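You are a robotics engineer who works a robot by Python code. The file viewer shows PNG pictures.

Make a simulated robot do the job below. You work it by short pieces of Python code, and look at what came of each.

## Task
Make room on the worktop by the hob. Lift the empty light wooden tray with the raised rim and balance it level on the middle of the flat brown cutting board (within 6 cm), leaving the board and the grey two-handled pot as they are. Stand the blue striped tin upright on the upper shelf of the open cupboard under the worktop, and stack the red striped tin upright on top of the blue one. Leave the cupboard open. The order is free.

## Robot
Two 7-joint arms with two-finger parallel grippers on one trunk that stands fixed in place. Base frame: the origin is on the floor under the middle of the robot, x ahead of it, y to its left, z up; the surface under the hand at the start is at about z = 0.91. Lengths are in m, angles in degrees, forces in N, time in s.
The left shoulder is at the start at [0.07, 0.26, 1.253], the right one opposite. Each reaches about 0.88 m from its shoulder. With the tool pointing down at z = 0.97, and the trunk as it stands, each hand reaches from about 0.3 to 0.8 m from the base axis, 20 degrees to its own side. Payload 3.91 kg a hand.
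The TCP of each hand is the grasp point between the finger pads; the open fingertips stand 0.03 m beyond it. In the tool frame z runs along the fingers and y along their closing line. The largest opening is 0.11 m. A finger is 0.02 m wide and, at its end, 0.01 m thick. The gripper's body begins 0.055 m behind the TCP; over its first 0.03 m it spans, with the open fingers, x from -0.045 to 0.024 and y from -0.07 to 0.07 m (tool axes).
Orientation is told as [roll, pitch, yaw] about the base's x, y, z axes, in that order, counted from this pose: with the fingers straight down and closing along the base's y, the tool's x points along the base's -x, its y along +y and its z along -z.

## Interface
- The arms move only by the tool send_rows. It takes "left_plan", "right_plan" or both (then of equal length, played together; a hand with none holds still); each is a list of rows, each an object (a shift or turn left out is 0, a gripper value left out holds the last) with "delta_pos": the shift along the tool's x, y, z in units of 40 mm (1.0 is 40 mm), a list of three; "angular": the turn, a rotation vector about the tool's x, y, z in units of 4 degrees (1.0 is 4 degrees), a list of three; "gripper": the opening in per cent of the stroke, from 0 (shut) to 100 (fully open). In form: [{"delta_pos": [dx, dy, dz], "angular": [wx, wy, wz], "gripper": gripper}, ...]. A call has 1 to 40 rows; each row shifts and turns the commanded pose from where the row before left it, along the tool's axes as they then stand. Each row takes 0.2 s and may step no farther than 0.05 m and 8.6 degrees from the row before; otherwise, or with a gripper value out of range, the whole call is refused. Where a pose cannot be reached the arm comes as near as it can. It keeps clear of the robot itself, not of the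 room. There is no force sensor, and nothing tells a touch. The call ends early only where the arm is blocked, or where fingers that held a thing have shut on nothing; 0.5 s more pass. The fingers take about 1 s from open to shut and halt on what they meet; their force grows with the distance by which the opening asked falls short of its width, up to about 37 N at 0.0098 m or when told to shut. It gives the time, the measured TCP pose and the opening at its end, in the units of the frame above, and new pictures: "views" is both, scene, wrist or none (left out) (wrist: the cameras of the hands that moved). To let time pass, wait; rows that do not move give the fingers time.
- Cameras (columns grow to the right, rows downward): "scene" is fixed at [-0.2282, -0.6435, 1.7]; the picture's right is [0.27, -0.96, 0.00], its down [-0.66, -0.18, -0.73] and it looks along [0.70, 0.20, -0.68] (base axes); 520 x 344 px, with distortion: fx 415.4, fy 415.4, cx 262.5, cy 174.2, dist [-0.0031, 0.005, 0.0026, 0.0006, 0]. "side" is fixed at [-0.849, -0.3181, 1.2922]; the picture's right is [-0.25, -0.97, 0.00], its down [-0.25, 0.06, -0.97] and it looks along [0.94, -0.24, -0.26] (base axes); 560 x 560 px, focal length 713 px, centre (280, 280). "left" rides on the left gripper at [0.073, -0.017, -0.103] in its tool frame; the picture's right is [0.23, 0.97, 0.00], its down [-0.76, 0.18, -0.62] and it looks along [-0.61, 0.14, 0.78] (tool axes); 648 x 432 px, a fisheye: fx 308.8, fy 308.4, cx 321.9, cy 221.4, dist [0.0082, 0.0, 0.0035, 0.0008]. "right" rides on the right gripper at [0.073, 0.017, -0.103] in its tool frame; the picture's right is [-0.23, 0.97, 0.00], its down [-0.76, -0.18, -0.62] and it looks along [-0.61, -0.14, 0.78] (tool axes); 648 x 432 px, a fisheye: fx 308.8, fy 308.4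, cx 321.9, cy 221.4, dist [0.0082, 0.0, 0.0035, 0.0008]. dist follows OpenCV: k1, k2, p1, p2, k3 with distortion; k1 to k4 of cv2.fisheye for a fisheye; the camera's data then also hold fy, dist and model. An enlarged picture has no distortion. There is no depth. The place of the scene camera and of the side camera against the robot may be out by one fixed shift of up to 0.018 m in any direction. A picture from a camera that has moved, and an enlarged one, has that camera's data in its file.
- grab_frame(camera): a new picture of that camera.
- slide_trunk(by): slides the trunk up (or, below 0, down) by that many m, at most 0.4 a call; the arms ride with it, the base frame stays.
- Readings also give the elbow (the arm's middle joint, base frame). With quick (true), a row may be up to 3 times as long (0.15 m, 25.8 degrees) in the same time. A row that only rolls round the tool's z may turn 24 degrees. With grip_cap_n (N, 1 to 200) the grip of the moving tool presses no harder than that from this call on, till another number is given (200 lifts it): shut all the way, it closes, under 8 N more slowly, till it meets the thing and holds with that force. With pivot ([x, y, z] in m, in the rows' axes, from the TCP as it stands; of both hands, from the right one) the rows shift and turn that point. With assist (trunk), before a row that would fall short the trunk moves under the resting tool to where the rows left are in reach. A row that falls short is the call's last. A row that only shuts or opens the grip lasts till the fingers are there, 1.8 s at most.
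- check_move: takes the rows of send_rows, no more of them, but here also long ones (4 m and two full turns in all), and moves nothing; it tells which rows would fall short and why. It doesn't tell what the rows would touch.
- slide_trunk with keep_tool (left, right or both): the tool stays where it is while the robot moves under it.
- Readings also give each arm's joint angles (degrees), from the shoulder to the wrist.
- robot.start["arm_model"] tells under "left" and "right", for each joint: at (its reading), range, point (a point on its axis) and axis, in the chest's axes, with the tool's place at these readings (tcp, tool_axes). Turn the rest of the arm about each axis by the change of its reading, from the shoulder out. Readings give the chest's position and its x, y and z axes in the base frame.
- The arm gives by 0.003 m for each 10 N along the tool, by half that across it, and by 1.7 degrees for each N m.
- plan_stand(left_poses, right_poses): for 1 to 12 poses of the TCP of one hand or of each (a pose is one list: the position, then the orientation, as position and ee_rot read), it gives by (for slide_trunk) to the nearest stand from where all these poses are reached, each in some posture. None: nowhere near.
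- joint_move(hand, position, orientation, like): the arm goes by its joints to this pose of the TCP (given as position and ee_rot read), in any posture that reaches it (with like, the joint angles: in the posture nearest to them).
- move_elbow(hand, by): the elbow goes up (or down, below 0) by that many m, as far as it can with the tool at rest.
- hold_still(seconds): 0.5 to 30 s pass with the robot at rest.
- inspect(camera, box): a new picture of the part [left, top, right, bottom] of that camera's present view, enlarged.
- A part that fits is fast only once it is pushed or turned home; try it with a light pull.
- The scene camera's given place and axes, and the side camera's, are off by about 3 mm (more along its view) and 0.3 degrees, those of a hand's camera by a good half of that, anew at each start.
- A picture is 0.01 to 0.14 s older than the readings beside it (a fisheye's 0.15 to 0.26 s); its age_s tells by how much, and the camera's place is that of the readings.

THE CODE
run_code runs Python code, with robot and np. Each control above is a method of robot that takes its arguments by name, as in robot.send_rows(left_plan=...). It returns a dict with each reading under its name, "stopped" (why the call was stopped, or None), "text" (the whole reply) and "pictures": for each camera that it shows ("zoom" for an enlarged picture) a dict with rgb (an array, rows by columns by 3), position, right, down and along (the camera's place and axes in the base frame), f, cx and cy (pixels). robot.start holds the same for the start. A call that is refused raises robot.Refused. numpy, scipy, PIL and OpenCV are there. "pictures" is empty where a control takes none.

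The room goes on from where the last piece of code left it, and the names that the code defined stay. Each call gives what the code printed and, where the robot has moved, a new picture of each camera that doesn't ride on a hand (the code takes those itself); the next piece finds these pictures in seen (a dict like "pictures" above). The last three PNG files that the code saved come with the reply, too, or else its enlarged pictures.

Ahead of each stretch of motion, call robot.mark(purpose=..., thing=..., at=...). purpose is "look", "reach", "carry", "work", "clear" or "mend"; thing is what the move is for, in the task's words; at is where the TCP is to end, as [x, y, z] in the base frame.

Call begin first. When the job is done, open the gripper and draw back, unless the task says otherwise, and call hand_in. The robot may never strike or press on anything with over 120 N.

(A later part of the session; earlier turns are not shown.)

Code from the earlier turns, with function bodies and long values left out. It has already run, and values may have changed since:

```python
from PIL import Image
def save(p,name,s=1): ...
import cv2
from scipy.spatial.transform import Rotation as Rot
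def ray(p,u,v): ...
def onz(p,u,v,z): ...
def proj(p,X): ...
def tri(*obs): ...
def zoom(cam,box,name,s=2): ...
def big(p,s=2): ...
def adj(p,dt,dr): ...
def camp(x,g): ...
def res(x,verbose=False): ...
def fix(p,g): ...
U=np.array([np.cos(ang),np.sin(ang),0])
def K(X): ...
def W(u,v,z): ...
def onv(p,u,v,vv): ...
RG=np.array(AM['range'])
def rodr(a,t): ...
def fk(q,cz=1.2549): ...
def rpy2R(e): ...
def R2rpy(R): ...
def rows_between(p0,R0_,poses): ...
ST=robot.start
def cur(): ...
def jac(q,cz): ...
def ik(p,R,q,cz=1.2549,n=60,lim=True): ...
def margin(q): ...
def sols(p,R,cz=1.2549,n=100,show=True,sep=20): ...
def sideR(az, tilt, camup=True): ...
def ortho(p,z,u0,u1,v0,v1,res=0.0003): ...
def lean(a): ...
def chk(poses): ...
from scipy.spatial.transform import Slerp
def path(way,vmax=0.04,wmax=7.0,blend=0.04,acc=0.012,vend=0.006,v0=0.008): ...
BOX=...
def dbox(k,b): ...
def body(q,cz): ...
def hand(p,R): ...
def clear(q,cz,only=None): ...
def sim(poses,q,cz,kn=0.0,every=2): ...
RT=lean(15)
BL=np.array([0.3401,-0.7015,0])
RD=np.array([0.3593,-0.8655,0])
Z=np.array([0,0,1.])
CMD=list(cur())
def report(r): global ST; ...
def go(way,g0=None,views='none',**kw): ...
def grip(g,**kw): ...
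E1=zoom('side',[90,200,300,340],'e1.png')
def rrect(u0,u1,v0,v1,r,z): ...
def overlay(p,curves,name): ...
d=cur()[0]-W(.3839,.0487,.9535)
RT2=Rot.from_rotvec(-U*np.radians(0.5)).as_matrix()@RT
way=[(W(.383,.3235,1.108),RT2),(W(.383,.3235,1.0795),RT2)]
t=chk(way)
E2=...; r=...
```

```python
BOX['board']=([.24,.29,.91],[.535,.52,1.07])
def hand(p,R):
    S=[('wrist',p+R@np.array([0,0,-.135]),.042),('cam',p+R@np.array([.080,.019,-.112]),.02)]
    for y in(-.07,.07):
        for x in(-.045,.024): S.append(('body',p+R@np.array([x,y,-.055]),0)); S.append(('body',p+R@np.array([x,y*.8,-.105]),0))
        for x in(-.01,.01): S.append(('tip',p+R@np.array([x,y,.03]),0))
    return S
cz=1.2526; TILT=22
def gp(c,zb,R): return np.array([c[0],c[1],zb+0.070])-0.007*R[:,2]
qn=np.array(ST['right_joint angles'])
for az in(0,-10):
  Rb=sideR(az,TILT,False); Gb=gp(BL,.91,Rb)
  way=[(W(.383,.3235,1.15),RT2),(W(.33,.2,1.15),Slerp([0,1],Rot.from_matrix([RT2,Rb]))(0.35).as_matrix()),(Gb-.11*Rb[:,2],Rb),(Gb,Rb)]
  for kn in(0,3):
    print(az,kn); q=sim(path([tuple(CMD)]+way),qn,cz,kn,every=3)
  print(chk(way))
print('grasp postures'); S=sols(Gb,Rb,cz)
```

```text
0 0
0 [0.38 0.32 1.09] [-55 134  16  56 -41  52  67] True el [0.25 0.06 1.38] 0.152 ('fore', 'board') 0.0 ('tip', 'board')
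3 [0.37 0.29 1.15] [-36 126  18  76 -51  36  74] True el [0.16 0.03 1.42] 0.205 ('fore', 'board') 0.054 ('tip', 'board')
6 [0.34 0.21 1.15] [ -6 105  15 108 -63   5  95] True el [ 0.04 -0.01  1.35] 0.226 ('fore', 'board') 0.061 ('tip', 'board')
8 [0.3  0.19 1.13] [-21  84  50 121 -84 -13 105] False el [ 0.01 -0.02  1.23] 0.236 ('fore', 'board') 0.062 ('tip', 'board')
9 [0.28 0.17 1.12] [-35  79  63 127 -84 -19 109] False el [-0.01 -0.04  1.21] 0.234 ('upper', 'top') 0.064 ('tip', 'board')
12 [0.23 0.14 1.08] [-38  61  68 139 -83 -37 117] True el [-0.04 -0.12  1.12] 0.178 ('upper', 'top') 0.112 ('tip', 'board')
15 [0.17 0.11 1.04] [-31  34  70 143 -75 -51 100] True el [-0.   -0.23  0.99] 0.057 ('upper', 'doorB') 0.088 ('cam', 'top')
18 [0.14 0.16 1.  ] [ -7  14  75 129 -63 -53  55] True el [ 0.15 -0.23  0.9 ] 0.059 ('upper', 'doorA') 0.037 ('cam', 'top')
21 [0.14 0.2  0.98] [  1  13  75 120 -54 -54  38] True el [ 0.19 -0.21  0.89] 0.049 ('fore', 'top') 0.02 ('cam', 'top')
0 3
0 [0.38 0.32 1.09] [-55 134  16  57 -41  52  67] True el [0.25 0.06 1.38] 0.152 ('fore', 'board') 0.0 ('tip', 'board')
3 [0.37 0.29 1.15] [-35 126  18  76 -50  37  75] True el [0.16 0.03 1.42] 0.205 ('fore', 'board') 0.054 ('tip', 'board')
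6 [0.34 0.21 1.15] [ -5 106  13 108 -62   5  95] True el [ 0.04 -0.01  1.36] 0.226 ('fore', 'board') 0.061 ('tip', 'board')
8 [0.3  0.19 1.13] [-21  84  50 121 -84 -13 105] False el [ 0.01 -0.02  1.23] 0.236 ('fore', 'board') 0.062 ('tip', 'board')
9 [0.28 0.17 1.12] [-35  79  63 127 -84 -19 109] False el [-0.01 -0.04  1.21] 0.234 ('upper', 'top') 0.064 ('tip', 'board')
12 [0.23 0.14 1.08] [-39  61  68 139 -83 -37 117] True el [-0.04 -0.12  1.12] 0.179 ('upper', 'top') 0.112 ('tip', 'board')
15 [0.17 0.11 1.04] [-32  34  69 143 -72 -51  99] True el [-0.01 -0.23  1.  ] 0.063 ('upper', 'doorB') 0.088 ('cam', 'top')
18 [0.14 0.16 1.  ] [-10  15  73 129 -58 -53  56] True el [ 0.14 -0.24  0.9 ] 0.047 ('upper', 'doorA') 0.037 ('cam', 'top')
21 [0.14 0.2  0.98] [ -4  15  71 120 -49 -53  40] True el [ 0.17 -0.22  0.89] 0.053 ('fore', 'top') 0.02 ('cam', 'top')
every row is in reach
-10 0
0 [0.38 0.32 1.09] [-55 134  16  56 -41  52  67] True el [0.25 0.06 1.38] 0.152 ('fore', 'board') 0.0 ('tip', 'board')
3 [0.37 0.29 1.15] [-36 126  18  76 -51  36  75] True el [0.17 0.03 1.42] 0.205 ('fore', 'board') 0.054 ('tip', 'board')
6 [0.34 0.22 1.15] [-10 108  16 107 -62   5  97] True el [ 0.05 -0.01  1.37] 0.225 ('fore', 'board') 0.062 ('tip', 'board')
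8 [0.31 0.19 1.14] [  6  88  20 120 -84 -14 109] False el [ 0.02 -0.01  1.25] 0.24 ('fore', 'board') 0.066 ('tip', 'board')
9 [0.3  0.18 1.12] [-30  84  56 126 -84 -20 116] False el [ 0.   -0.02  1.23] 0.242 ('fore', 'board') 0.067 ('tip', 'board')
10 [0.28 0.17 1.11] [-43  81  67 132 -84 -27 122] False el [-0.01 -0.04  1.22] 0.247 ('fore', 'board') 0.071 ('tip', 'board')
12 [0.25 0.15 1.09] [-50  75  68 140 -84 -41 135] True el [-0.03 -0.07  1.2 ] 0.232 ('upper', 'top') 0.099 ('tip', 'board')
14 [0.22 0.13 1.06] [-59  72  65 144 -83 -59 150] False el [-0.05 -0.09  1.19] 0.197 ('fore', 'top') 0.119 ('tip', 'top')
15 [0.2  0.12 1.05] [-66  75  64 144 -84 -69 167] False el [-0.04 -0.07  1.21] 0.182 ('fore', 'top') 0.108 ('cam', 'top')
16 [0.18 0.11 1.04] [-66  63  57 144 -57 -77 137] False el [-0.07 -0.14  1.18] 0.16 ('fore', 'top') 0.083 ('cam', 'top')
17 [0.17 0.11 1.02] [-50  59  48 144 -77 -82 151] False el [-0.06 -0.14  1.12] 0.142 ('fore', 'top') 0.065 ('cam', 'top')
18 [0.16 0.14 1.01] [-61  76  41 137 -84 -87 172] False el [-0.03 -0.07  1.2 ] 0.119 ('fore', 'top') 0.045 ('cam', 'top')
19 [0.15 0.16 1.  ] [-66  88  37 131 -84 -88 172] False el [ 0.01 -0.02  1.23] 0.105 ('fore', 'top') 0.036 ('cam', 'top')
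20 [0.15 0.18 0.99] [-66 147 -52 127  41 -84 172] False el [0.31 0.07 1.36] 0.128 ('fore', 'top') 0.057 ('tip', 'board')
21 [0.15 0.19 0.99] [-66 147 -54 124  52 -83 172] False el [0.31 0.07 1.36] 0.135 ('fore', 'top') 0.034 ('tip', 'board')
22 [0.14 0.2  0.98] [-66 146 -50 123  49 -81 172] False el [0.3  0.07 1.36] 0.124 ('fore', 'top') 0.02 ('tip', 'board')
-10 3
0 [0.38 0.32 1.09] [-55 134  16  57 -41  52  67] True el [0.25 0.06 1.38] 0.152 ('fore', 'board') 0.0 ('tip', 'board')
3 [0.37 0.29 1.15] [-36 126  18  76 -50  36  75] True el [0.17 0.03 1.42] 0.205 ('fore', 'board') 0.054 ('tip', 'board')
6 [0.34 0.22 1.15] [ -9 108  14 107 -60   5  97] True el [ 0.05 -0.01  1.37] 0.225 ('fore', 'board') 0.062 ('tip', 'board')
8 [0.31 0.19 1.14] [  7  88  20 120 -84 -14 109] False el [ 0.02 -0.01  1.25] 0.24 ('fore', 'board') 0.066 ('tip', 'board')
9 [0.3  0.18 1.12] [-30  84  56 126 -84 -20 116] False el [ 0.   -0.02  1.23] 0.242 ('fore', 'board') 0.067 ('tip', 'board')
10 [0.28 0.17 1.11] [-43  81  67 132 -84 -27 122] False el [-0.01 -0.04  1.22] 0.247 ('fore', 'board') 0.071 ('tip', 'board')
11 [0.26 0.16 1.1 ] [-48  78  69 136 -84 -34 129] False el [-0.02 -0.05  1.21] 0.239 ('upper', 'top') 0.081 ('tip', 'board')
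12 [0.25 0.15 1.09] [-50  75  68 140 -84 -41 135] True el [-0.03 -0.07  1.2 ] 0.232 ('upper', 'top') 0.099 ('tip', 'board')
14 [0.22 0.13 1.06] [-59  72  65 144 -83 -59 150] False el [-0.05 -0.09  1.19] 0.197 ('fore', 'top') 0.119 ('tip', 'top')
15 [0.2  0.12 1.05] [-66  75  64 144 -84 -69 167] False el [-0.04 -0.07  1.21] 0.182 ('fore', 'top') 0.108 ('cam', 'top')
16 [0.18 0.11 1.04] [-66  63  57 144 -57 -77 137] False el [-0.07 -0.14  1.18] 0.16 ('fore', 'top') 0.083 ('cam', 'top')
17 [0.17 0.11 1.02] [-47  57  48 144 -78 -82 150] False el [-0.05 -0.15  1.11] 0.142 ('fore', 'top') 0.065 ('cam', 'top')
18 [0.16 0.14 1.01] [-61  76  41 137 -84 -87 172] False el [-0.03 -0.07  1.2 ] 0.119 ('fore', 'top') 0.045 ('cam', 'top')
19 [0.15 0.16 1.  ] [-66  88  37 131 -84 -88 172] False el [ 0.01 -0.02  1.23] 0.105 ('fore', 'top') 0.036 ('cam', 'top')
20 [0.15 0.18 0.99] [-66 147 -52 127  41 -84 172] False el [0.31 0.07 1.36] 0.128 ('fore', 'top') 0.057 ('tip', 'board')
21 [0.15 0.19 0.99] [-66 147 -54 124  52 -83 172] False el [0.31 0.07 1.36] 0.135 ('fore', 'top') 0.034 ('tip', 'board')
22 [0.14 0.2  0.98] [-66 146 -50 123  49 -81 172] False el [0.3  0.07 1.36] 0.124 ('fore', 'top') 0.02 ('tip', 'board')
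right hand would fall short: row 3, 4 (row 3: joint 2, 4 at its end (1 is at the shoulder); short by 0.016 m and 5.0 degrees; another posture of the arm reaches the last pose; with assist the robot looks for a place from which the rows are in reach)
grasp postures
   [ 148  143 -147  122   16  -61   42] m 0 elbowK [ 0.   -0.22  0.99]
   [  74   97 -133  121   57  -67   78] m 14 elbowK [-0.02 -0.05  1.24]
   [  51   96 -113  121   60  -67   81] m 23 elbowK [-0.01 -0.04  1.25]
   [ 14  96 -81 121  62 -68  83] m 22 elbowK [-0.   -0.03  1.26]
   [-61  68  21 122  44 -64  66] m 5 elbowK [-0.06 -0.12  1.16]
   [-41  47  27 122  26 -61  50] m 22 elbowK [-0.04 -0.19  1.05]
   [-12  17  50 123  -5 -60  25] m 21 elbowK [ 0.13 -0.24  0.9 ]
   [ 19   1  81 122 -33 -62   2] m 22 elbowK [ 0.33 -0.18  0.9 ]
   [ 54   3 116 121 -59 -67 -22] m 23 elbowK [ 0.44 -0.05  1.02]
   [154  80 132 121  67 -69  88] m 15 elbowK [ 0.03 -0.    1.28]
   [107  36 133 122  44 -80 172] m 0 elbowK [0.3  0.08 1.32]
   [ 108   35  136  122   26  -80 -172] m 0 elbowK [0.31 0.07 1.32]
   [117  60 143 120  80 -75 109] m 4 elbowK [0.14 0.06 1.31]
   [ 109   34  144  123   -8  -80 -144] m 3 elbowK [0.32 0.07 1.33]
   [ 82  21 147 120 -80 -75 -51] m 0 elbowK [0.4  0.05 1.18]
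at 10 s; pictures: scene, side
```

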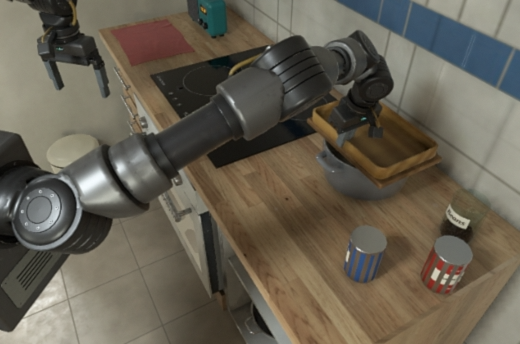

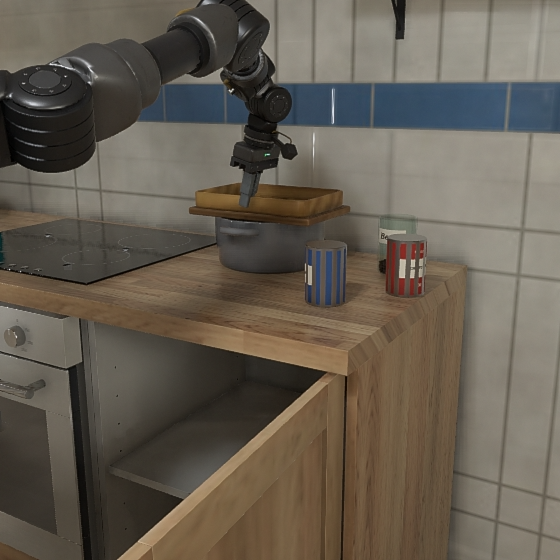

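```python
qup,_=ik(W(.383,.3235,1.15),RT2,qn,cz)
for az,seed in[(10,[-40,48,27,125,20,-55,45]),(20,[-35,42,35,125,0,-45,45])]:
    Rb=sideR(az,TILT,False); Gb=gp(BL,.91,Rb); Pb=Gb-.10*Rb[:,2]+.02*Z
    qp,ok=ik(Pb,Rb,seed,cz); print(az,qp.round(),ok)
    for t in np.linspace(0,1,9):
        q=qup+(qp-qup)*t; p,R,_,_=fk(q,cz); print('   ',K(p).round(3),R2rpy(R).round(),clear(q,cz))
    q=sim(path([(Pb,Rb),(Gb-.05*Rb[:,2],Rb),(Gb,Rb)]),qp,cz,every=9)
    way=[(Gb,Rb),(Gb+.035*Z,Rb),(W(.50,-.07,1.015),sideR(45,TILT,False)),(W(.50,-.075,.80),sideR(40,TILT,False)),(W(.42,-.04,.64),sideR(20,TILT,False)),(W(.36,.138,.615),sideR(10,TILT,False)),(W(.36,.138,.593),sideR(10,TILT,False))]
    q=sim(path(way),q,cz,1.5,every=2)
```

```text
10 [-66.  35.  61. 136. -15. -37.  76.] True
    [0.383 0.323 1.15 ] [ -1. -15.  45.] (np.float64(0.04904619347723682), 'tip', 'board')
    [0.345 0.307 1.06 ] [  2. -20.  42.] (np.float64(0.0), 'tip', 'board')
    [0.323 0.279 0.994] [  2. -26.  38.] (np.float64(0.0), 'body', 'board')
    [0.31  0.25  0.953] [  1. -33.  32.] (np.float64(0.0), 'body', 'board')
    [0.296 0.224 0.938] [ -1. -41.  24.] (np.float64(0.0), 'tip', 'board')
    [0.274 0.203 0.945] [ -3. -49.  14.] (np.float64(0.005725197793161496), 'tip', 'top')
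    [0.237 0.181 0.968] [ -4. -56.   1.] (np.float64(0.03061074695557875), 'tip', 'top')
    [0.186 0.153 1.001] [ -3. -63. -15.] (np.float64(0.05135806631352814), 'cam', 'top')
    [0.126 0.109 1.04 ] [  0. -68. -35.] (np.float64(0.08127384517734837), 'cam', 'top')
0 [0.13 0.12 1.03] [-64  36  59 134 -14 -37  74] True el [-0.09 -0.3   1.11] 0.145 ('fore', 'top') 0.07 ('cam', 'top')
5 [0.14 0.2  0.98] [-49  43  46 119 -10 -35  66] True el [-0.06 -0.23  1.06] 0.089 ('fore', 'top') 0.02 ('cam', 'top')
0 [0.14 0.2  1.  ] [-50  44  49 120 -13 -36  69] True el [-0.06 -0.23  1.07] 0.103 ('fore', 'top') 0.034 ('cam', 'top')
2 [0.18 0.17 1.02] [-51  44  50 129 -16 -41  72] True el [-0.06 -0.23  1.08] 0.124 ('fore', 'top') 0.055 ('cam', 'top')
4 [0.25 0.12 1.02] [-47  41  43 138 -15 -46  68] True el [-0.05 -0.24  1.05] 0.122 ('upper', 'doorB') 0.055 ('cam', 'top')
6 [0.31 0.07 1.02] [-40  38  33 144 -15 -53  61] False el [-0.03 -0.24  1.02] 0.084 ('upper', 'doorB') 0.063 ('cam', 'top')
7 [0.34 0.05 1.02] [-36  36  27 144 -14 -56  55] False el [-0.01 -0.24  1.  ] 0.063 ('upper', 'doorB') 0.054 ('tip', 'top')
8 [0.37 0.03 1.02] [-32  32  21 144 -12 -59  48] False el [ 0.02 -0.25  0.97] 0.037 ('upper', 'doorB') 0.033 ('tip', 'top')
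9 [0.41 0.   1.02] [-28  26  15 144 -10 -63  39] False el [ 0.05 -0.27  0.94] 0.013 ('upper', 'doorB') 0.013 ('tip', 'top')
10 [ 0.44 -0.02  1.02] [-24  18  10 144  -9 -65  28] False el [ 0.1  -0.29  0.91] 0.021 ('upper', 'doorB') 0.002 ('tip', 'top')
11 [ 0.47 -0.05  1.02] [-21   8   6 144  -8 -67  16] False el [ 0.15 -0.33  0.89] 0.066 ('upper', 'doorB') 0.0 ('tip', 'top')
12 [ 0.5  -0.07  1.  ] [-21  -4   5 144  -9 -63   4] False el [ 0.21 -0.39  0.89] 0.121 ('upper', 'doorB') 0.0 ('tip', 'top')
13 [ 0.5  -0.07  0.96] [-25 -10   6 144  -9 -53  -1] False el [ 0.22 -0.43  0.9 ] 0.131 ('upper', 'doorB') 0.011 ('tip', 'top')
14 [ 0.5  -0.07  0.92] [-28 -12   7 140  -9 -44  -4] True el [ 0.22 -0.45  0.91] 0.132 ('upper', 'doorB') 0.007 ('tip', 'top')
16 [ 0.5  -0.07  0.84] [-30 -14   8 126  -7 -28  -8] True el [ 0.21 -0.47  0.92] 0.133 ('upper', 'doorB') 0.032 ('tip', 'top')
18 [ 0.48 -0.07  0.77] [-29 -14  10 112  -3 -13  -8] True el [ 0.22 -0.46  0.92] 0.137 ('upper', 'doorB') 0.07 ('body', 'top')
20 [ 0.45 -0.05  0.7 ] [-26 -14  14  97   2  -1  -6] True el [ 0.23 -0.45  0.91] 0.149 ('upper', 'doorB') 0.094 ('tip', 'oven')
22 [ 0.41 -0.02  0.64] [-19 -12  19  82   6   8  -2] True el [ 0.25 -0.41  0.89] 0.163 ('upper', 'doorB') 0.101 ('tip', 'lwall')
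24 [0.39 0.06 0.63] [-12  -7  23  74   7   8   2] True el [ 0.26 -0.35  0.88] 0.153 ('fore', 'top') 0.086 ('tip', 'shelf')
26 [0.37 0.11 0.62] [-5 -2 26 65  7  8  4] True el [ 0.26 -0.3   0.87] 0.127 ('fore', 'top') 0.078 ('tip', 'shelf')
28 [0.36 0.14 0.6 ] [ 0  1 27 55  7 12  5] True el [ 0.27 -0.26  0.87] 0.118 ('fore', 'top') 0.061 ('cam', 'shelf')
29 [0.36 0.14 0.59] [ 1  1 27 52  7 15  6] True el [ 0.27 -0.26  0.88] 0.119 ('fore', 'top') 0.052 ('tip', 'shelf')
20 [-66.  33.  68. 129. -24. -19.  74.] True
    [0.383 0.323 1.15 ] [ -1. -15.  45.] (np.float64(0.04904619347723682), 'tip', 'board')
    [0.346 0.304 1.066] [  4. -21.  41.] (np.float64(0.0), 'tip', 'board')
    [0.323 0.274 1.004] [  6. -28.  36.] (np.float64(0.0), 'body', 'board')
    [0.307 0.245 0.967] [  7. -35.  29.] (np.float64(0.0), 'body', 'board')
    [0.289 0.22  0.953] [  7. -43.  21.] (np.float64(0.0), 'body', 'board')
    [0.262 0.2   0.958] [  6. -50.  11.] (np.float64(0.01583659620306338), 'tip', 'board')
    [0.222 0.18  0.977] [  5. -57.  -0.] (np.float64(0.038516764295852046), 'tip', 'top')
    [0.17  0.153 1.005] [  3. -63. -13.] (np.float64(0.055600743760580565), 'cam', 'top')
    [0.11  0.114 1.04 ] [  0. -68. -25.] (np.float64(0.0796434260508484), 'cam', 'top')
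0 [0.11 0.12 1.03] [-64  34  65 128 -23 -19  73] True el [-0.09 -0.31  1.11] 0.142 ('fore', 'top') 0.069 ('cam', 'top')
5 [0.14 0.2  0.98] [-50  42  52 114 -19 -21  66] True el [-0.06 -0.24  1.07] 0.089 ('fore', 'top') 0.02 ('cam', 'top')
0 [0.14 0.2  1.  ] [-51  43  54 116 -21 -22  68] True el [-0.07 -0.24  1.08] 0.103 ('fore', 'top') 0.034 ('cam', 'top')
2 [0.18 0.17 1.02] [-52  43  55 125 -23 -27  71] True el [-0.07 -0.24  1.08] 0.124 ('fore', 'top') 0.055 ('cam', 'top')
4 [0.25 0.12 1.02] [-49  41  48 136 -23 -35  70] True el [-0.06 -0.24  1.06] 0.127 ('fore', 'top') 0.055 ('cam', 'top')
6 [0.31 0.07 1.02] [-43  39  39 144 -23 -44  66] False el [-0.04 -0.24  1.03] 0.096 ('upper', 'doorB') 0.068 ('cam', 'top')
7 [0.34 0.05 1.02] [-39  38  32 144 -21 -50  62] False el [-0.02 -0.23  1.01] 0.08 ('upper', 'doorB') 0.063 ('tip', 'top')
8 [0.37 0.03 1.02] [-35  36  24 144 -17 -55  56] False el [-0.   -0.23  0.99] 0.058 ('upper', 'doorB') 0.041 ('tip', 'top')
9 [0.41 0.   1.02] [-30  31  16 144 -14 -60  46] False el [ 0.03 -0.25  0.96] 0.027 ('upper', 'doorB') 0.02 ('tip', 'top')
10 [ 0.44 -0.02  1.02] [-25  23  10 144 -11 -64  35] False el [ 0.08 -0.27  0.93] 0.012 ('upper', 'doorB') 0.006 ('tip', 'top')
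11 [ 0.47 -0.05  1.02] [-21  11   6 144 -10 -66  21] False el [ 0.14 -0.32  0.9 ] 0.053 ('upper', 'doorB') 0.0 ('tip', 'top')
12 [ 0.5  -0.07  1.  ] [-21  -4   5 144 -10 -63   6] False el [ 0.21 -0.39  0.89] 0.119 ('upper', 'doorB') 0.0 ('tip', 'top')
13 [ 0.5  -0.07  0.96] [-25 -10   7 144 -10 -53  -1] False el [ 0.22 -0.43  0.9 ] 0.134 ('upper', 'doorB') 0.01 ('tip', 'top')
14 [ 0.5  -0.07  0.92] [-28 -13   8 140 -10 -44  -4] True el [ 0.22 -0.45  0.91] 0.135 ('upper', 'doorB') 0.007 ('tip', 'top')
16 [ 0.5  -0.07  0.84] [-30 -14   9 126  -8 -28  -8] True el [ 0.22 -0.47  0.92] 0.137 ('upper', 'doorB') 0.031 ('tip', 'top')
18 [ 0.48 -0.07  0.77] [-29 -15  11 112  -4 -13  -9] True el [ 0.22 -0.47  0.92] 0.141 ('upper', 'doorB') 0.069 ('body', 'top')
20 [ 0.45 -0.05  0.7 ] [-26 -15  15  97   1  -1  -7] True el [ 0.24 -0.45  0.91] 0.152 ('upper', 'doorB') 0.094 ('tip', 'oven')
22 [ 0.41 -0.02  0.64] [-19 -13  20  82   5   8  -3] True el [ 0.25 -0.41  0.89] 0.166 ('upper', 'doorB') 0.101 ('tip', 'lwall')
24 [0.39 0.06 0.63] [-11  -7  24  74   6   8   1] True el [ 0.26 -0.35  0.88] 0.153 ('fore', 'top') 0.086 ('tip', 'shelf')
26 [0.37 0.11 0.62] [-5 -3 27 65  6  8  3] True el [ 0.26 -0.3   0.87] 0.127 ('fore', 'top') 0.078 ('tip', 'shelf')
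28 [0.36 0.14 0.6 ] [ 0  1 28 55  6 12  5] True el [ 0.27 -0.26  0.87] 0.118 ('fore', 'top') 0.061 ('cam', 'shelf')
29 [0.36 0.14 0.59] [ 1  1 28 52  6 15  5] True el [ 0.27 -0.26  0.88] 0.119 ('fore', 'top') 0.052 ('tip', 'shelf')
at 10 s; pictures: none, as the robot has not moved
```

```python
def SR(az,t=None): return sideR(az,TILT if t is None else t,False)
print(np.degrees(Rot.from_matrix(SR(90,75).T@RT).magnitude()))
cz2=cz+0.115
Pst=W(.383,.3235,1.078+.115)
for az in(30,):
  Rb=SR(az); Gb=gp(BL,.91,Rb)
  for via in [(W(.24,.22,1.16),SR(60,35)),(W(.22,.21,1.13),SR(58,45))]:
    way=[via,(Gb-.11*Rb[:,2]+.02*Z,Rb),(Gb,Rb)]
    for kn in(1.5,):
        print(az,kn); q=sim(path([(Pst,RT2)]+way),qn,cz2,kn,every=2)
way=[(Gb,Rb),(Gb+.035*Z,Rb),(W(.48,-.085,1.015),SR(30)),(W(.48,-.085,.80),SR(25)),(W(.44,-.02,.725),SR(15)),(W(.38,.138,.725),SR(10)),(W(.38,.138,.70),SR(10))]
q=sim(path(way),q,cz2,1.5,every=2)
```

```text
8.829923857460726e-15
30 1.5
0 [0.38 0.32 1.19] [-54 131  18  61 -41  48  68] True el [0.23 0.06 1.49] 0.248 ('fore', 'board') 0.091 ('tip', 'board')
2 [0.35 0.3  1.18] [-44 118  20  74 -41  35  71] True el [0.14 0.04 1.48] 0.231 ('fore', 'board') 0.086 ('tip', 'board')
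4 [0.31 0.27 1.18] [-23  98  16  87 -48  21  69] True el [0.04 0.   1.41] 0.213 ('fore', 'board') 0.079 ('tip', 'board')
6 [0.27 0.24 1.17] [-11  69  42  92 -78   2  58] True el [ 0.01 -0.04  1.25] 0.214 ('fore', 'board') 0.071 ('tip', 'board')
8 [0.22 0.21 1.15] [-19  53  62 100 -80  -3  58] True el [ 0.   -0.11  1.17] 0.214 ('upper', 'top') 0.067 ('tip', 'board')
10 [0.17 0.17 1.1 ] [-25  38  72 107 -76  -7  53] True el [ 0.01 -0.19  1.11] 0.177 ('upper', 'doorA') 0.114 ('tip', 'board')
12 [0.12 0.13 1.06] [-28  24  79 108 -70  -7  45] True el [ 0.03 -0.27  1.07] 0.139 ('upper', 'doorB') 0.107 ('cam', 'top')
14 [0.11 0.15 1.02] [-23  20  75 101 -63  -9  35] True el [ 0.06 -0.27  1.05] 0.119 ('upper', 'doorB') 0.055 ('cam', 'top')
16 [0.13 0.18 0.99] [-19  22  70  94 -59 -11  30] True el [ 0.08 -0.25  1.04] 0.098 ('fore', 'top') 0.032 ('cam', 'top')
18 [0.14 0.2  0.98] [-16  23  67  91 -57 -11  27] True el [ 0.08 -0.23  1.04] 0.086 ('fore', 'top') 0.02 ('cam', 'top')
30 1.5
0 [0.37 0.32 1.19] [-54 131  18  61 -41  47  68] True el [0.22 0.06 1.49] 0.247 ('fore', 'board') 0.089 ('tip', 'board')
2 [0.34 0.29 1.17] [-43 116  19  76 -42  33  72] True el [0.13 0.04 1.48] 0.224 ('fore', 'board') 0.076 ('tip', 'board')
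4 [0.29 0.26 1.16] [-15  93  13  89 -57  15  68] True el [ 0.02 -0.    1.39] 0.205 ('fore', 'board') 0.057 ('tip', 'board')
6 [0.23 0.22 1.14] [-16  64  49  95 -84  -5  61] True el [ 0.   -0.06  1.22] 0.216 ('fore', 'board') 0.047 ('tip', 'board')
8 [0.19 0.18 1.11] [-24  48  66 104 -82 -10  58] True el [-0.   -0.14  1.15] 0.213 ('upper', 'top') 0.088 ('tip', 'board')
10 [0.14 0.15 1.08] [-27  32  76 108 -76 -10  50] True el [ 0.01 -0.23  1.09] 0.159 ('upper', 'doorB') 0.132 ('cam', 'top')
12 [0.1  0.13 1.03] [-25  20  79 105 -67  -8  39] True el [ 0.05 -0.29  1.05] 0.122 ('upper', 'doorB') 0.073 ('cam', 'top')
14 [0.12 0.17 1.  ] [-20  21  73  97 -62 -11  32] True el [ 0.07 -0.26  1.04] 0.108 ('fore', 'top') 0.042 ('cam', 'top')
16 [0.14 0.19 0.99] [-16  22  69  92 -59 -12  28] True el [ 0.09 -0.24  1.04] 0.09 ('fore', 'top') 0.025 ('cam', 'top')
17 [0.14 0.2  0.98] [-16  22  68  91 -58 -12  27] True el [ 0.09 -0.23  1.04] 0.086 ('fore', 'top') 0.02 ('cam', 'top')
0 [0.14 0.2  1.  ] [-16  23  69  93 -59 -13  29] True el [ 0.08 -0.23  1.04] 0.097 ('fore', 'top') 0.034 ('cam', 'top')
2 [0.18 0.17 1.02] [-17  18  68 106 -60 -18  36] True el [ 0.1  -0.26  1.03] 0.113 ('upper', 'doorB') 0.055 ('cam', 'top')
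4 [0.24 0.12 1.02] [-17   8  65 119 -59 -24  37] True el [ 0.14 -0.3   1.01] 0.119 ('upper', 'doorB') 0.055 ('cam', 'top')
6 [0.3  0.07 1.02] [-17  -2  61 129 -57 -30  34] True el [ 0.19 -0.35  1.  ] 0.142 ('fore', 'top') 0.074 ('cam', 'top')
8 [0.36 0.02 1.02] [-16 -16  57 136 -54 -35  24] True el [ 0.26 -0.41  1.01] 0.168 ('fore', 'top') 0.085 ('tip', 'top')
9 [ 0.39 -0.01  1.02] [-16 -23  53 138 -49 -36  16] False el [ 0.3  -0.44  1.02] 0.183 ('fore', 'top') 0.085 ('tip', 'top')
10 [ 0.42 -0.03  1.02] [-25 -23  33 139 -27 -37   4] True el [ 0.27 -0.48  1.04] 0.201 ('fore', 'top') 0.085 ('tip', 'top')
12 [ 0.47 -0.08  1.  ] [-33 -23   5 136   5 -31 -18] True el [ 0.25 -0.51  1.06] 0.23 ('fore', 'top') 0.076 ('tip', 'top')
14 [ 0.48 -0.08  0.93] [-32 -22   6 121   6 -17 -16] True el [ 0.25 -0.51  1.05] 0.201 ('fore', 'top') 0.028 ('tip', 'top')
16 [ 0.48 -0.08  0.85] [-29 -19   7 105   7  -4 -12] True el [ 0.25 -0.49  1.04] 0.188 ('fore', 'top') 0.036 ('tip', 'top')
18 [ 0.47 -0.06  0.78] [-22 -17  11  87  10   7  -7] True el [ 0.26 -0.45  1.02] 0.174 ('fore', 'top') 0.077 ('body', 'top')
20 [ 0.44 -0.01  0.73] [-13 -13  17  72  12  13  -1] True el [ 0.28 -0.39  1.  ] 0.139 ('fore', 'top') 0.075 ('tip', 'lwall')
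22 [0.41 0.06 0.73] [-7 -7 21 67 12 11  2] True el [ 0.28 -0.34  0.99] 0.08 ('fore', 'top') 0.058 ('body', 'rail')
24 [0.39 0.11 0.72] [-2 -2 23 60 11 10  5] True el [ 0.28 -0.29  0.99] 0.042 ('fore', 'top') 0.04 ('body', 'rail')
26 [0.38 0.14 0.71] [ 2  1 25 51 10 15  6] True el [ 0.28 -0.25  0.99] 0.038 ('fore', 'top') 0.049 ('wrist', 'rail')
27 [0.38 0.14 0.7 ] [ 3  1 25 47 10 17  7] True el [ 0.29 -0.24  0.99] 0.04 ('fore', 'top') 0.057 ('wrist', 'rail')
at 10 s; pictures: none, as the robot has not moved
```

```python
tgt=W(.383,.3235,1.0772)
rows=rows_between(CMD[0],CMD[1],[(tgt,RT2)])
r=robot.send_rows(right_plan=rows); CMD[0]=tgt; report(r)
robot.mark(purpose='clear',thing='light wooden tray',at=(tgt+.12*Z).tolist())
r=grip(45)
def trunk(by):
    r=robot.slide_trunk(by=by); CMD[0]=CMD[0]+by*Z; report(r); return r
r=trunk(0.12)
E2=zoom('side',[170,130,370,270],'e2.png')
E3=zoom('scene',[290,70,470,210],'e3.png')
```

```text
stopped None t 10.0 K [0.3824 0.3234 1.081 ] rpy [-0.5, -15.1, 45.1] w 0.0056 
q [-56.2, 134.0, 16.8, 56.6, -40.5, 51.4, 67.2] elbowK [0.2454 0.0601 1.3753] chest [-0.0009, 0.0003, 1.2522] err [-0.0005 -0.0004  0.0038] [ 0.0833 -0.0589 -0.0294]
stopped None t 11.0 K [0.3827 0.3231 1.0771] rpy [-0.7, -14.7, 45.4] w 0.0494 
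q [-56.4, 133.9, 16.9, 57.1, -40.4, 50.7, 67.3] elbowK [0.2454 0.0601 1.3753] chest [-0.0007, 0.0002, 1.2521] err [-0.0005  0.     -0.0001] [-0.3368  0.0855  0.2193]
stopped None t 13.1 K [0.3835 0.3241 1.197 ] rpy [-0.6, -14.7, 45.3] w 0.0494 
q [-56.9, 133.8, 17.8, 56.5, -41.5, 50.5, 66.4] elbowK [0.2474 0.0627 1.4975] chest [0.0006, -0.0009, 1.374] err [ 0.0007 -0.0001 -0.0002] [-0.2686  0.1544  0.1449]
e2.png {'position': array([-0.849 , -0.3181,  1.2922]), 'right': array([-0.2475, -0.9689,  0.    ]), 'down': array([-0.2499,  0.0639, -0.9662]), 'along': array([ 0.9361, -0.2392, -0.258 ]), 'f': 1995.6, 'cx': 308.0, 'cy': 504.0, 'age_s': 0.061}
e3.png {'position': array([-0.2282, -0.6435,  1.7   ]), 'right': array([ 0.2703, -0.9628,  0.    ]), 'down': array([-0.6588, -0.185 , -0.7292]), 'along': array([ 0.7021,  0.1971, -0.6843]), 'f': 1025.3, 'cx': -30.3, 'cy': 258.3, 'age_s': 0.034}
at 13 s; pictures: scene, side, e2.png, e3.png
```

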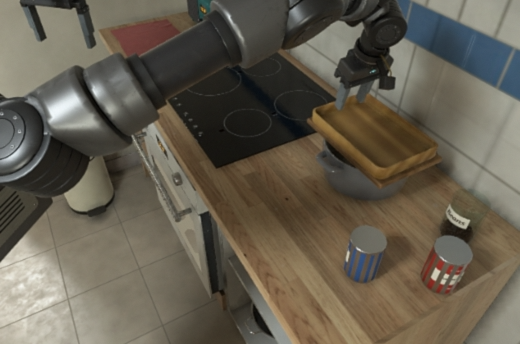

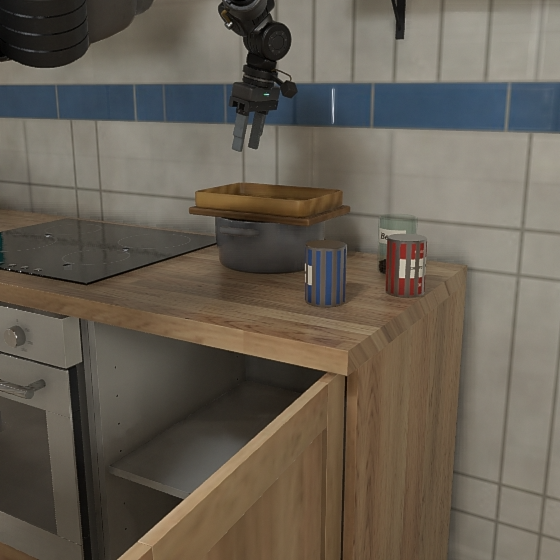

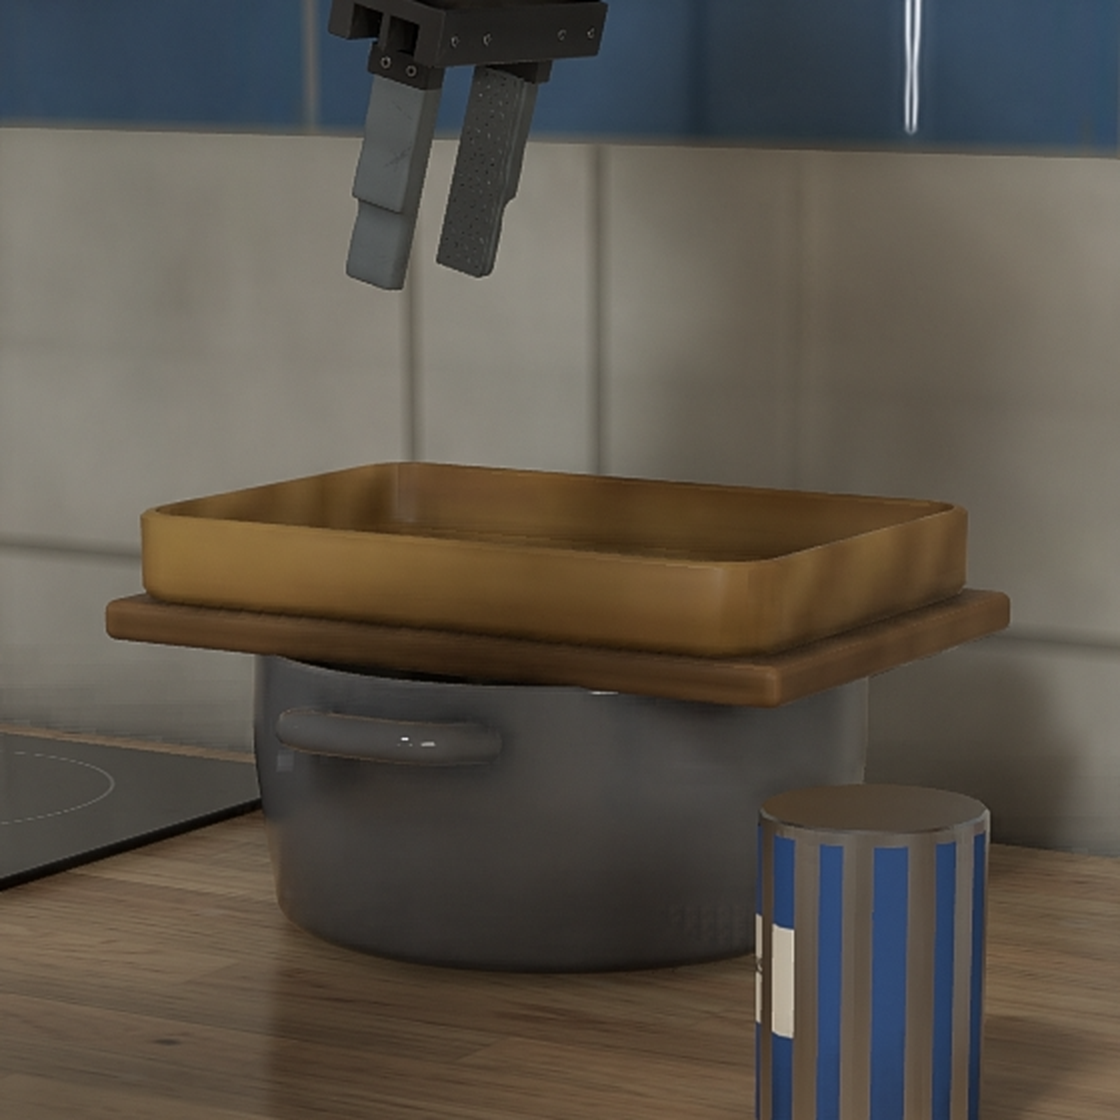

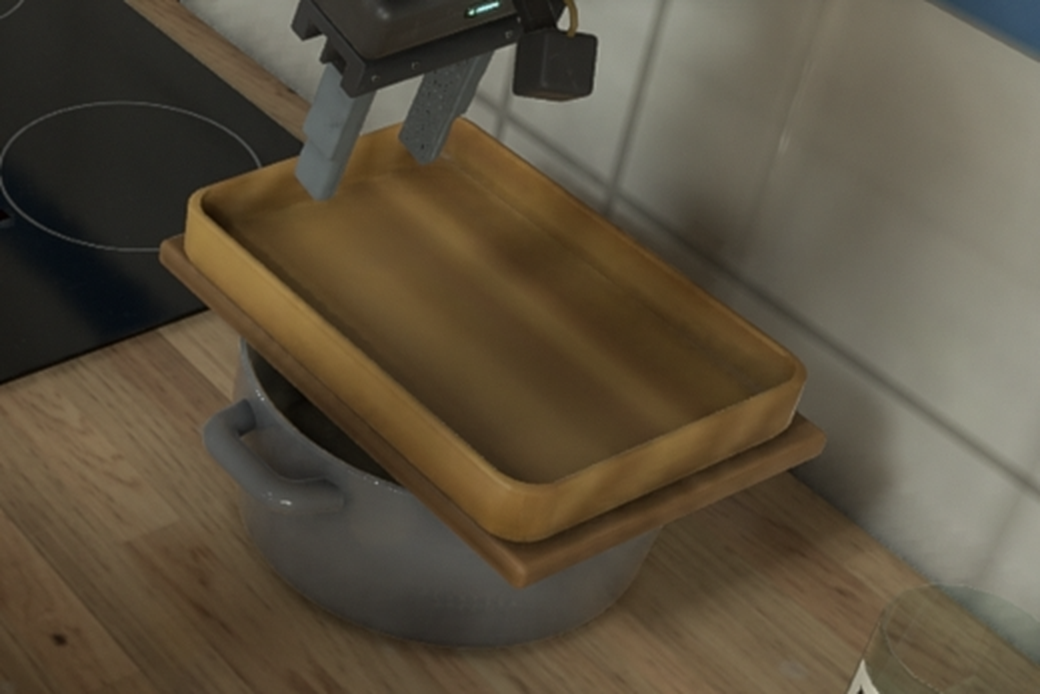

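```python
qn=np.array(ST['right_joint angles']); cz2=ST['chest position'][2]
def simq(poses,q,cz,kn=1.5):
    q=np.array(q,float);Q=[];good=True
    for p,R,*_ in poses:
        J=jac(q,cz)[2]; nv=np.linalg.svd(J)[2][-1]; x=(q-RG.mean(1))/(RG[:,1]-RG[:,0])*2
        q=q+nv*np.clip(kn*(nv@(-x**3)),-6,6); q,ok=ik(p,R,q,cz); good&=ok; Q.append(q)
    return np.array(Q),good
for az in(30,40):
  Rb=SR(az); Gb=gp(BL,.91,Rb)
  for vi,via in enumerate([(W(.24,.22,1.17),SR(60,35)),(W(.26,.22,1.17),SR(60,25)),(W(.26,.20,1.17),SR(70,25)),(W(.26,.20,1.17),SR(45,25))]):
    way=[via,(Gb-.11*Rb[:,2]+.02*Z,Rb),(Gb,Rb)]
    ps=path([tuple(CMD)]+way)
    Q,g=simq(ps,qn,cz2); print(az,vi,len(ps),g,'minj5',Q[:,4].min().round(),'maxstep',np.abs(np.diff(Q,axis=0)).max().round(),Q[-1].round(), simq(ps,qn,cz2,8)[0][-1].round())
  for (ue,aze) in[(.48,30),(.5,50),(.52,60),(.45,60)]:
    w2=[(Gb+.035*Z,Rb),(W(ue,-.085,1.015),SR(aze)),(W(ue,-.085,.80),SR(aze-10)),(W(.44,-.02,.725),SR(25)),(W(.39,.138,.725),SR(15))]
    Q2,g=simq(path([(Gb,Rb)]+w2),Q[-1],cz2); print('   ',ue,aze,g,Q2.min(0).round(),Q2.max(0).round(),chk(way+w2))
```

```text
30 0 19 True minj5 -80.0 maxstep 20.0 [-16.  22.  67.  90. -57. -11.  26.] [-22.  25.  61.  91. -49.  -7.  30.]
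30 1 20 True minj5 -69.0 maxstep 14.0 [-21.  24.  62.  91. -50.  -8.  30.] [-23.  26.  59.  91. -47.  -6.  32.]
30 2 20 True minj5 -75.0 maxstep 15.0 [-19.  24.  64.  90. -53.  -9.  28.] [-23.  26.  59.  91. -47.  -7.  31.]
30 3 21 True minj5 -70.0 maxstep 15.0 [-20.  24.  62.  91. -50.  -8.  29.] [-23.  26.  59.  91. -47.  -7.  32.]
    0.48 30 True [-33. -23.   4.  55. -52. -36. -19.] [ -0.  25.  63. 138.  12.  13.  38.] every row is in reach
    0.5 50 True [-27. -23.  25.  55. -54. -35. -18.] [  3.  25.  63. 137.  -8.  13.  38.] every row is in reach
    0.52 60 True [-23. -23.  31.  54. -56. -34. -24.] [  6.  25.  63. 135. -15.  11.  38.] every row is in reach
    0.45 60 True [-27. -20.  38.  54. -60. -24. -23.] [  6.  25.  64. 136. -16.  11.  38.] every row is in reach
40 0 19 True minj5 -80.0 maxstep 20.0 [-19.  30.  65.  82. -62.  -1.  24.] [-25.  32.  58.  83. -53.   4.  29.]
40 1 20 True minj5 -69.0 maxstep 14.0 [-23.  31.  60.  83. -55.   3.  28.] [-26.  33.  56.  84. -51.   5.  30.]
40 2 20 True minj5 -75.0 maxstep 15.0 [-22.  31.  61.  82. -58.   1.  26.] [-26.  33.  57.  84. -51.   5.  30.]
40 3 21 True minj5 -70.0 maxstep 15.0 [-23.  31.  60.  83. -55.   3.  27.] [-26.  33.  57.  84. -51.   5.  30.]
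    0.48 30 True [-33. -23.   4.  55. -57. -36. -19.] [ -0.  32.  62. 138.  11.  13.  38.] every row is in reach
    0.5 50 True [-27. -23.  25.  55. -57. -35. -18.] [  3.  32.  62. 137.  -8.  13.  38.] every row is in reach
    0.52 60 True [-25. -22.  30.  54. -58. -34. -23.] [  5.  32.  62. 135. -14.  11.  38.] every row is in reach
    0.45 60 True [-28. -20.  37.  54. -59. -24. -23.] [  6.  32.  62. 136. -16.  11.  38.] every row is in reach
at 13 s; pictures: scene, side
```

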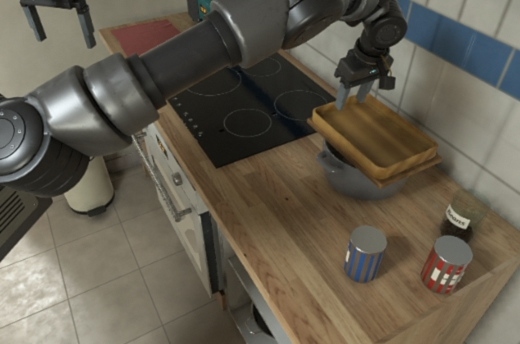

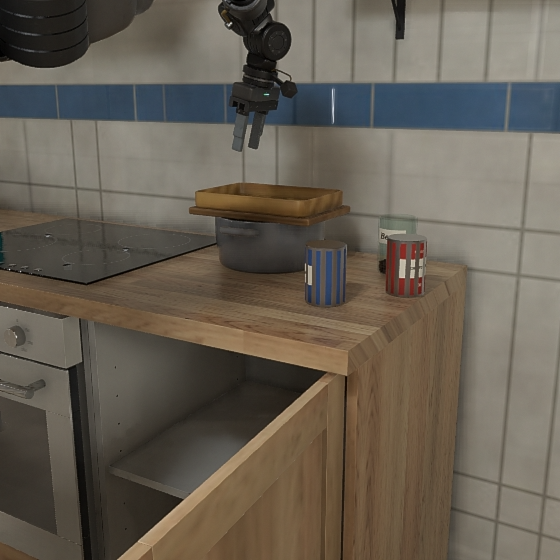

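```python
CYL={'blue':(BL,.037,.91,1.018),'red':(RD,.037,.91,1.018),'jar':(np.array([.4983,-.9085,0]),.042,.91,1.031)}
def dcyl(X,c):
    dr=max(0,np.hypot(*(X[:2]-c[0][:2]))-c[1]); dz=max(0,c[2]-X[2],X[2]-c[3]); return np.hypot(dr,dz)
def handpts(p,R,g):
    h=g*0.00055; S=[('wrist',[0,0,-.135],.042),('wrist',[0,0,-.19],.055),('cam',[.080,.019,-.112],.02)]
    for s in(-1,1):
        for z in np.linspace(-.055,.03,6):
            for x in(-.01,.01):
                for y in(h,h+.013): S.append(('finger',[x,s*y,z],0))
    for y in np.linspace(-.06,.06,7):
        for x in(-.045,-.01,.024):
            for z in(-.055,-.105): S.append(('body',[x,y,z],0))
    return [(n,p+R@np.array(c),r) for n,c,r in S]
def pathclear(ps,g=None,skip=(),held=None):
    best={}
    for i,(p,R,gg) in enumerate(ps):
        S=handpts(p,R,gg if gg is not None else g)
        if held is not None: S+=[('tin',p+R@h,0) for h in held]
        for n,c,r in S:
            k=K(c)
            for bn,b in BOX.items():
                d=dbox(k,b)-r
                if d<best.get(bn,(9,))[0]: best[bn]=(round(float(d),3),n,i)
            for bn,b in CYL.items():
                if bn in skip: continue
                d=dcyl(c,b)-r
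                if d<best.get(bn,(9,))[0]: best[bn]=(round(float(d),3),n,i)
    return {k:v for k,v in best.items() if v[0]<0.1}
Rb=SR(35); Gb=gp(BL,.91,Rb)
way=[(W(.26,.22,1.17),SR(60,25),85),(Gb-.085*Rb[:,2]+.03*Z,Rb,100),(Gb,Rb,100)]
ps=path([(CMD[0],CMD[1],45)]+way); pc=pathclear(ps); print(pc); Q,g=simq(ps,qn,cz2); print(g,Q[-1].round()); t=chk(ps); print(t)
if min(v[0] for v in pc.values())>0.012 and 'every' in t:
    robot.mark(purpose='reach',thing='blue striped tin',at=Gb.tolist())
    r=go(way,g0=45,views='wrist'); Wb=big(r['pictures']['right']); save(Wb,'w.png')
    E2=zoom('side',[230,130,460,360],'e2.png'); E3=zoom('scene',[290,180,480,340],'e3.png')
```

```text
{'top': (0.02, 'cam', 19), 'doorA': (0.077, 'cam', 19), 'rwall': (0.07, 'cam', 19), 'rail': (0.059, 'cam', 19), 'board': (0.068, 'finger', 10), 'blue': (0.017, 'body', 19), 'red': (0.056, 'finger', 19)}
True [-23.  28.  60.  87. -52.  -2.  29.]
every row is in reach
20 rows
stopped None t 17.6 K [0.1414 0.2007 0.9836] rpy [-0.2, -68.0, -9.6] w 0.1095 
q [-24.1, 28.9, 58.5, 87.6, -49.6, -1.3, 30.6] elbowK [ 0.0366 -0.2314  1.0763] chest [-0.0003, -0.0012, 1.3736] err [0.0006 0.0016 0.001 ] [-0.0738  0.0128  0.2146]
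e2.png {'position': array([-0.849 , -0.3181,  1.2922]), 'right': array([-0.2475, -0.9689,  0.    ]), 'down': array([-0.2499,  0.0639, -0.9662]), 'along': array([ 0.9361, -0.2392, -0.258 ]), 'f': 1735.3, 'cx': 121.7, 'cy': 365.2, 'age_s': 0.088}
e3.png {'position': array([-0.2282, -0.6435,  1.7   ]), 'right': array([ 0.2703, -0.9628,  0.    ]), 'down': array([-0.6588, -0.185 , -0.7292]), 'along': array([ 0.7021,  0.1971, -0.6843]), 'f': 900.7, 'cx': -5.6, 'cy': -12.0, 'age_s': 0.061}
at 18 s; pictures: scene, side, w.png, e2.png, e3.png
```

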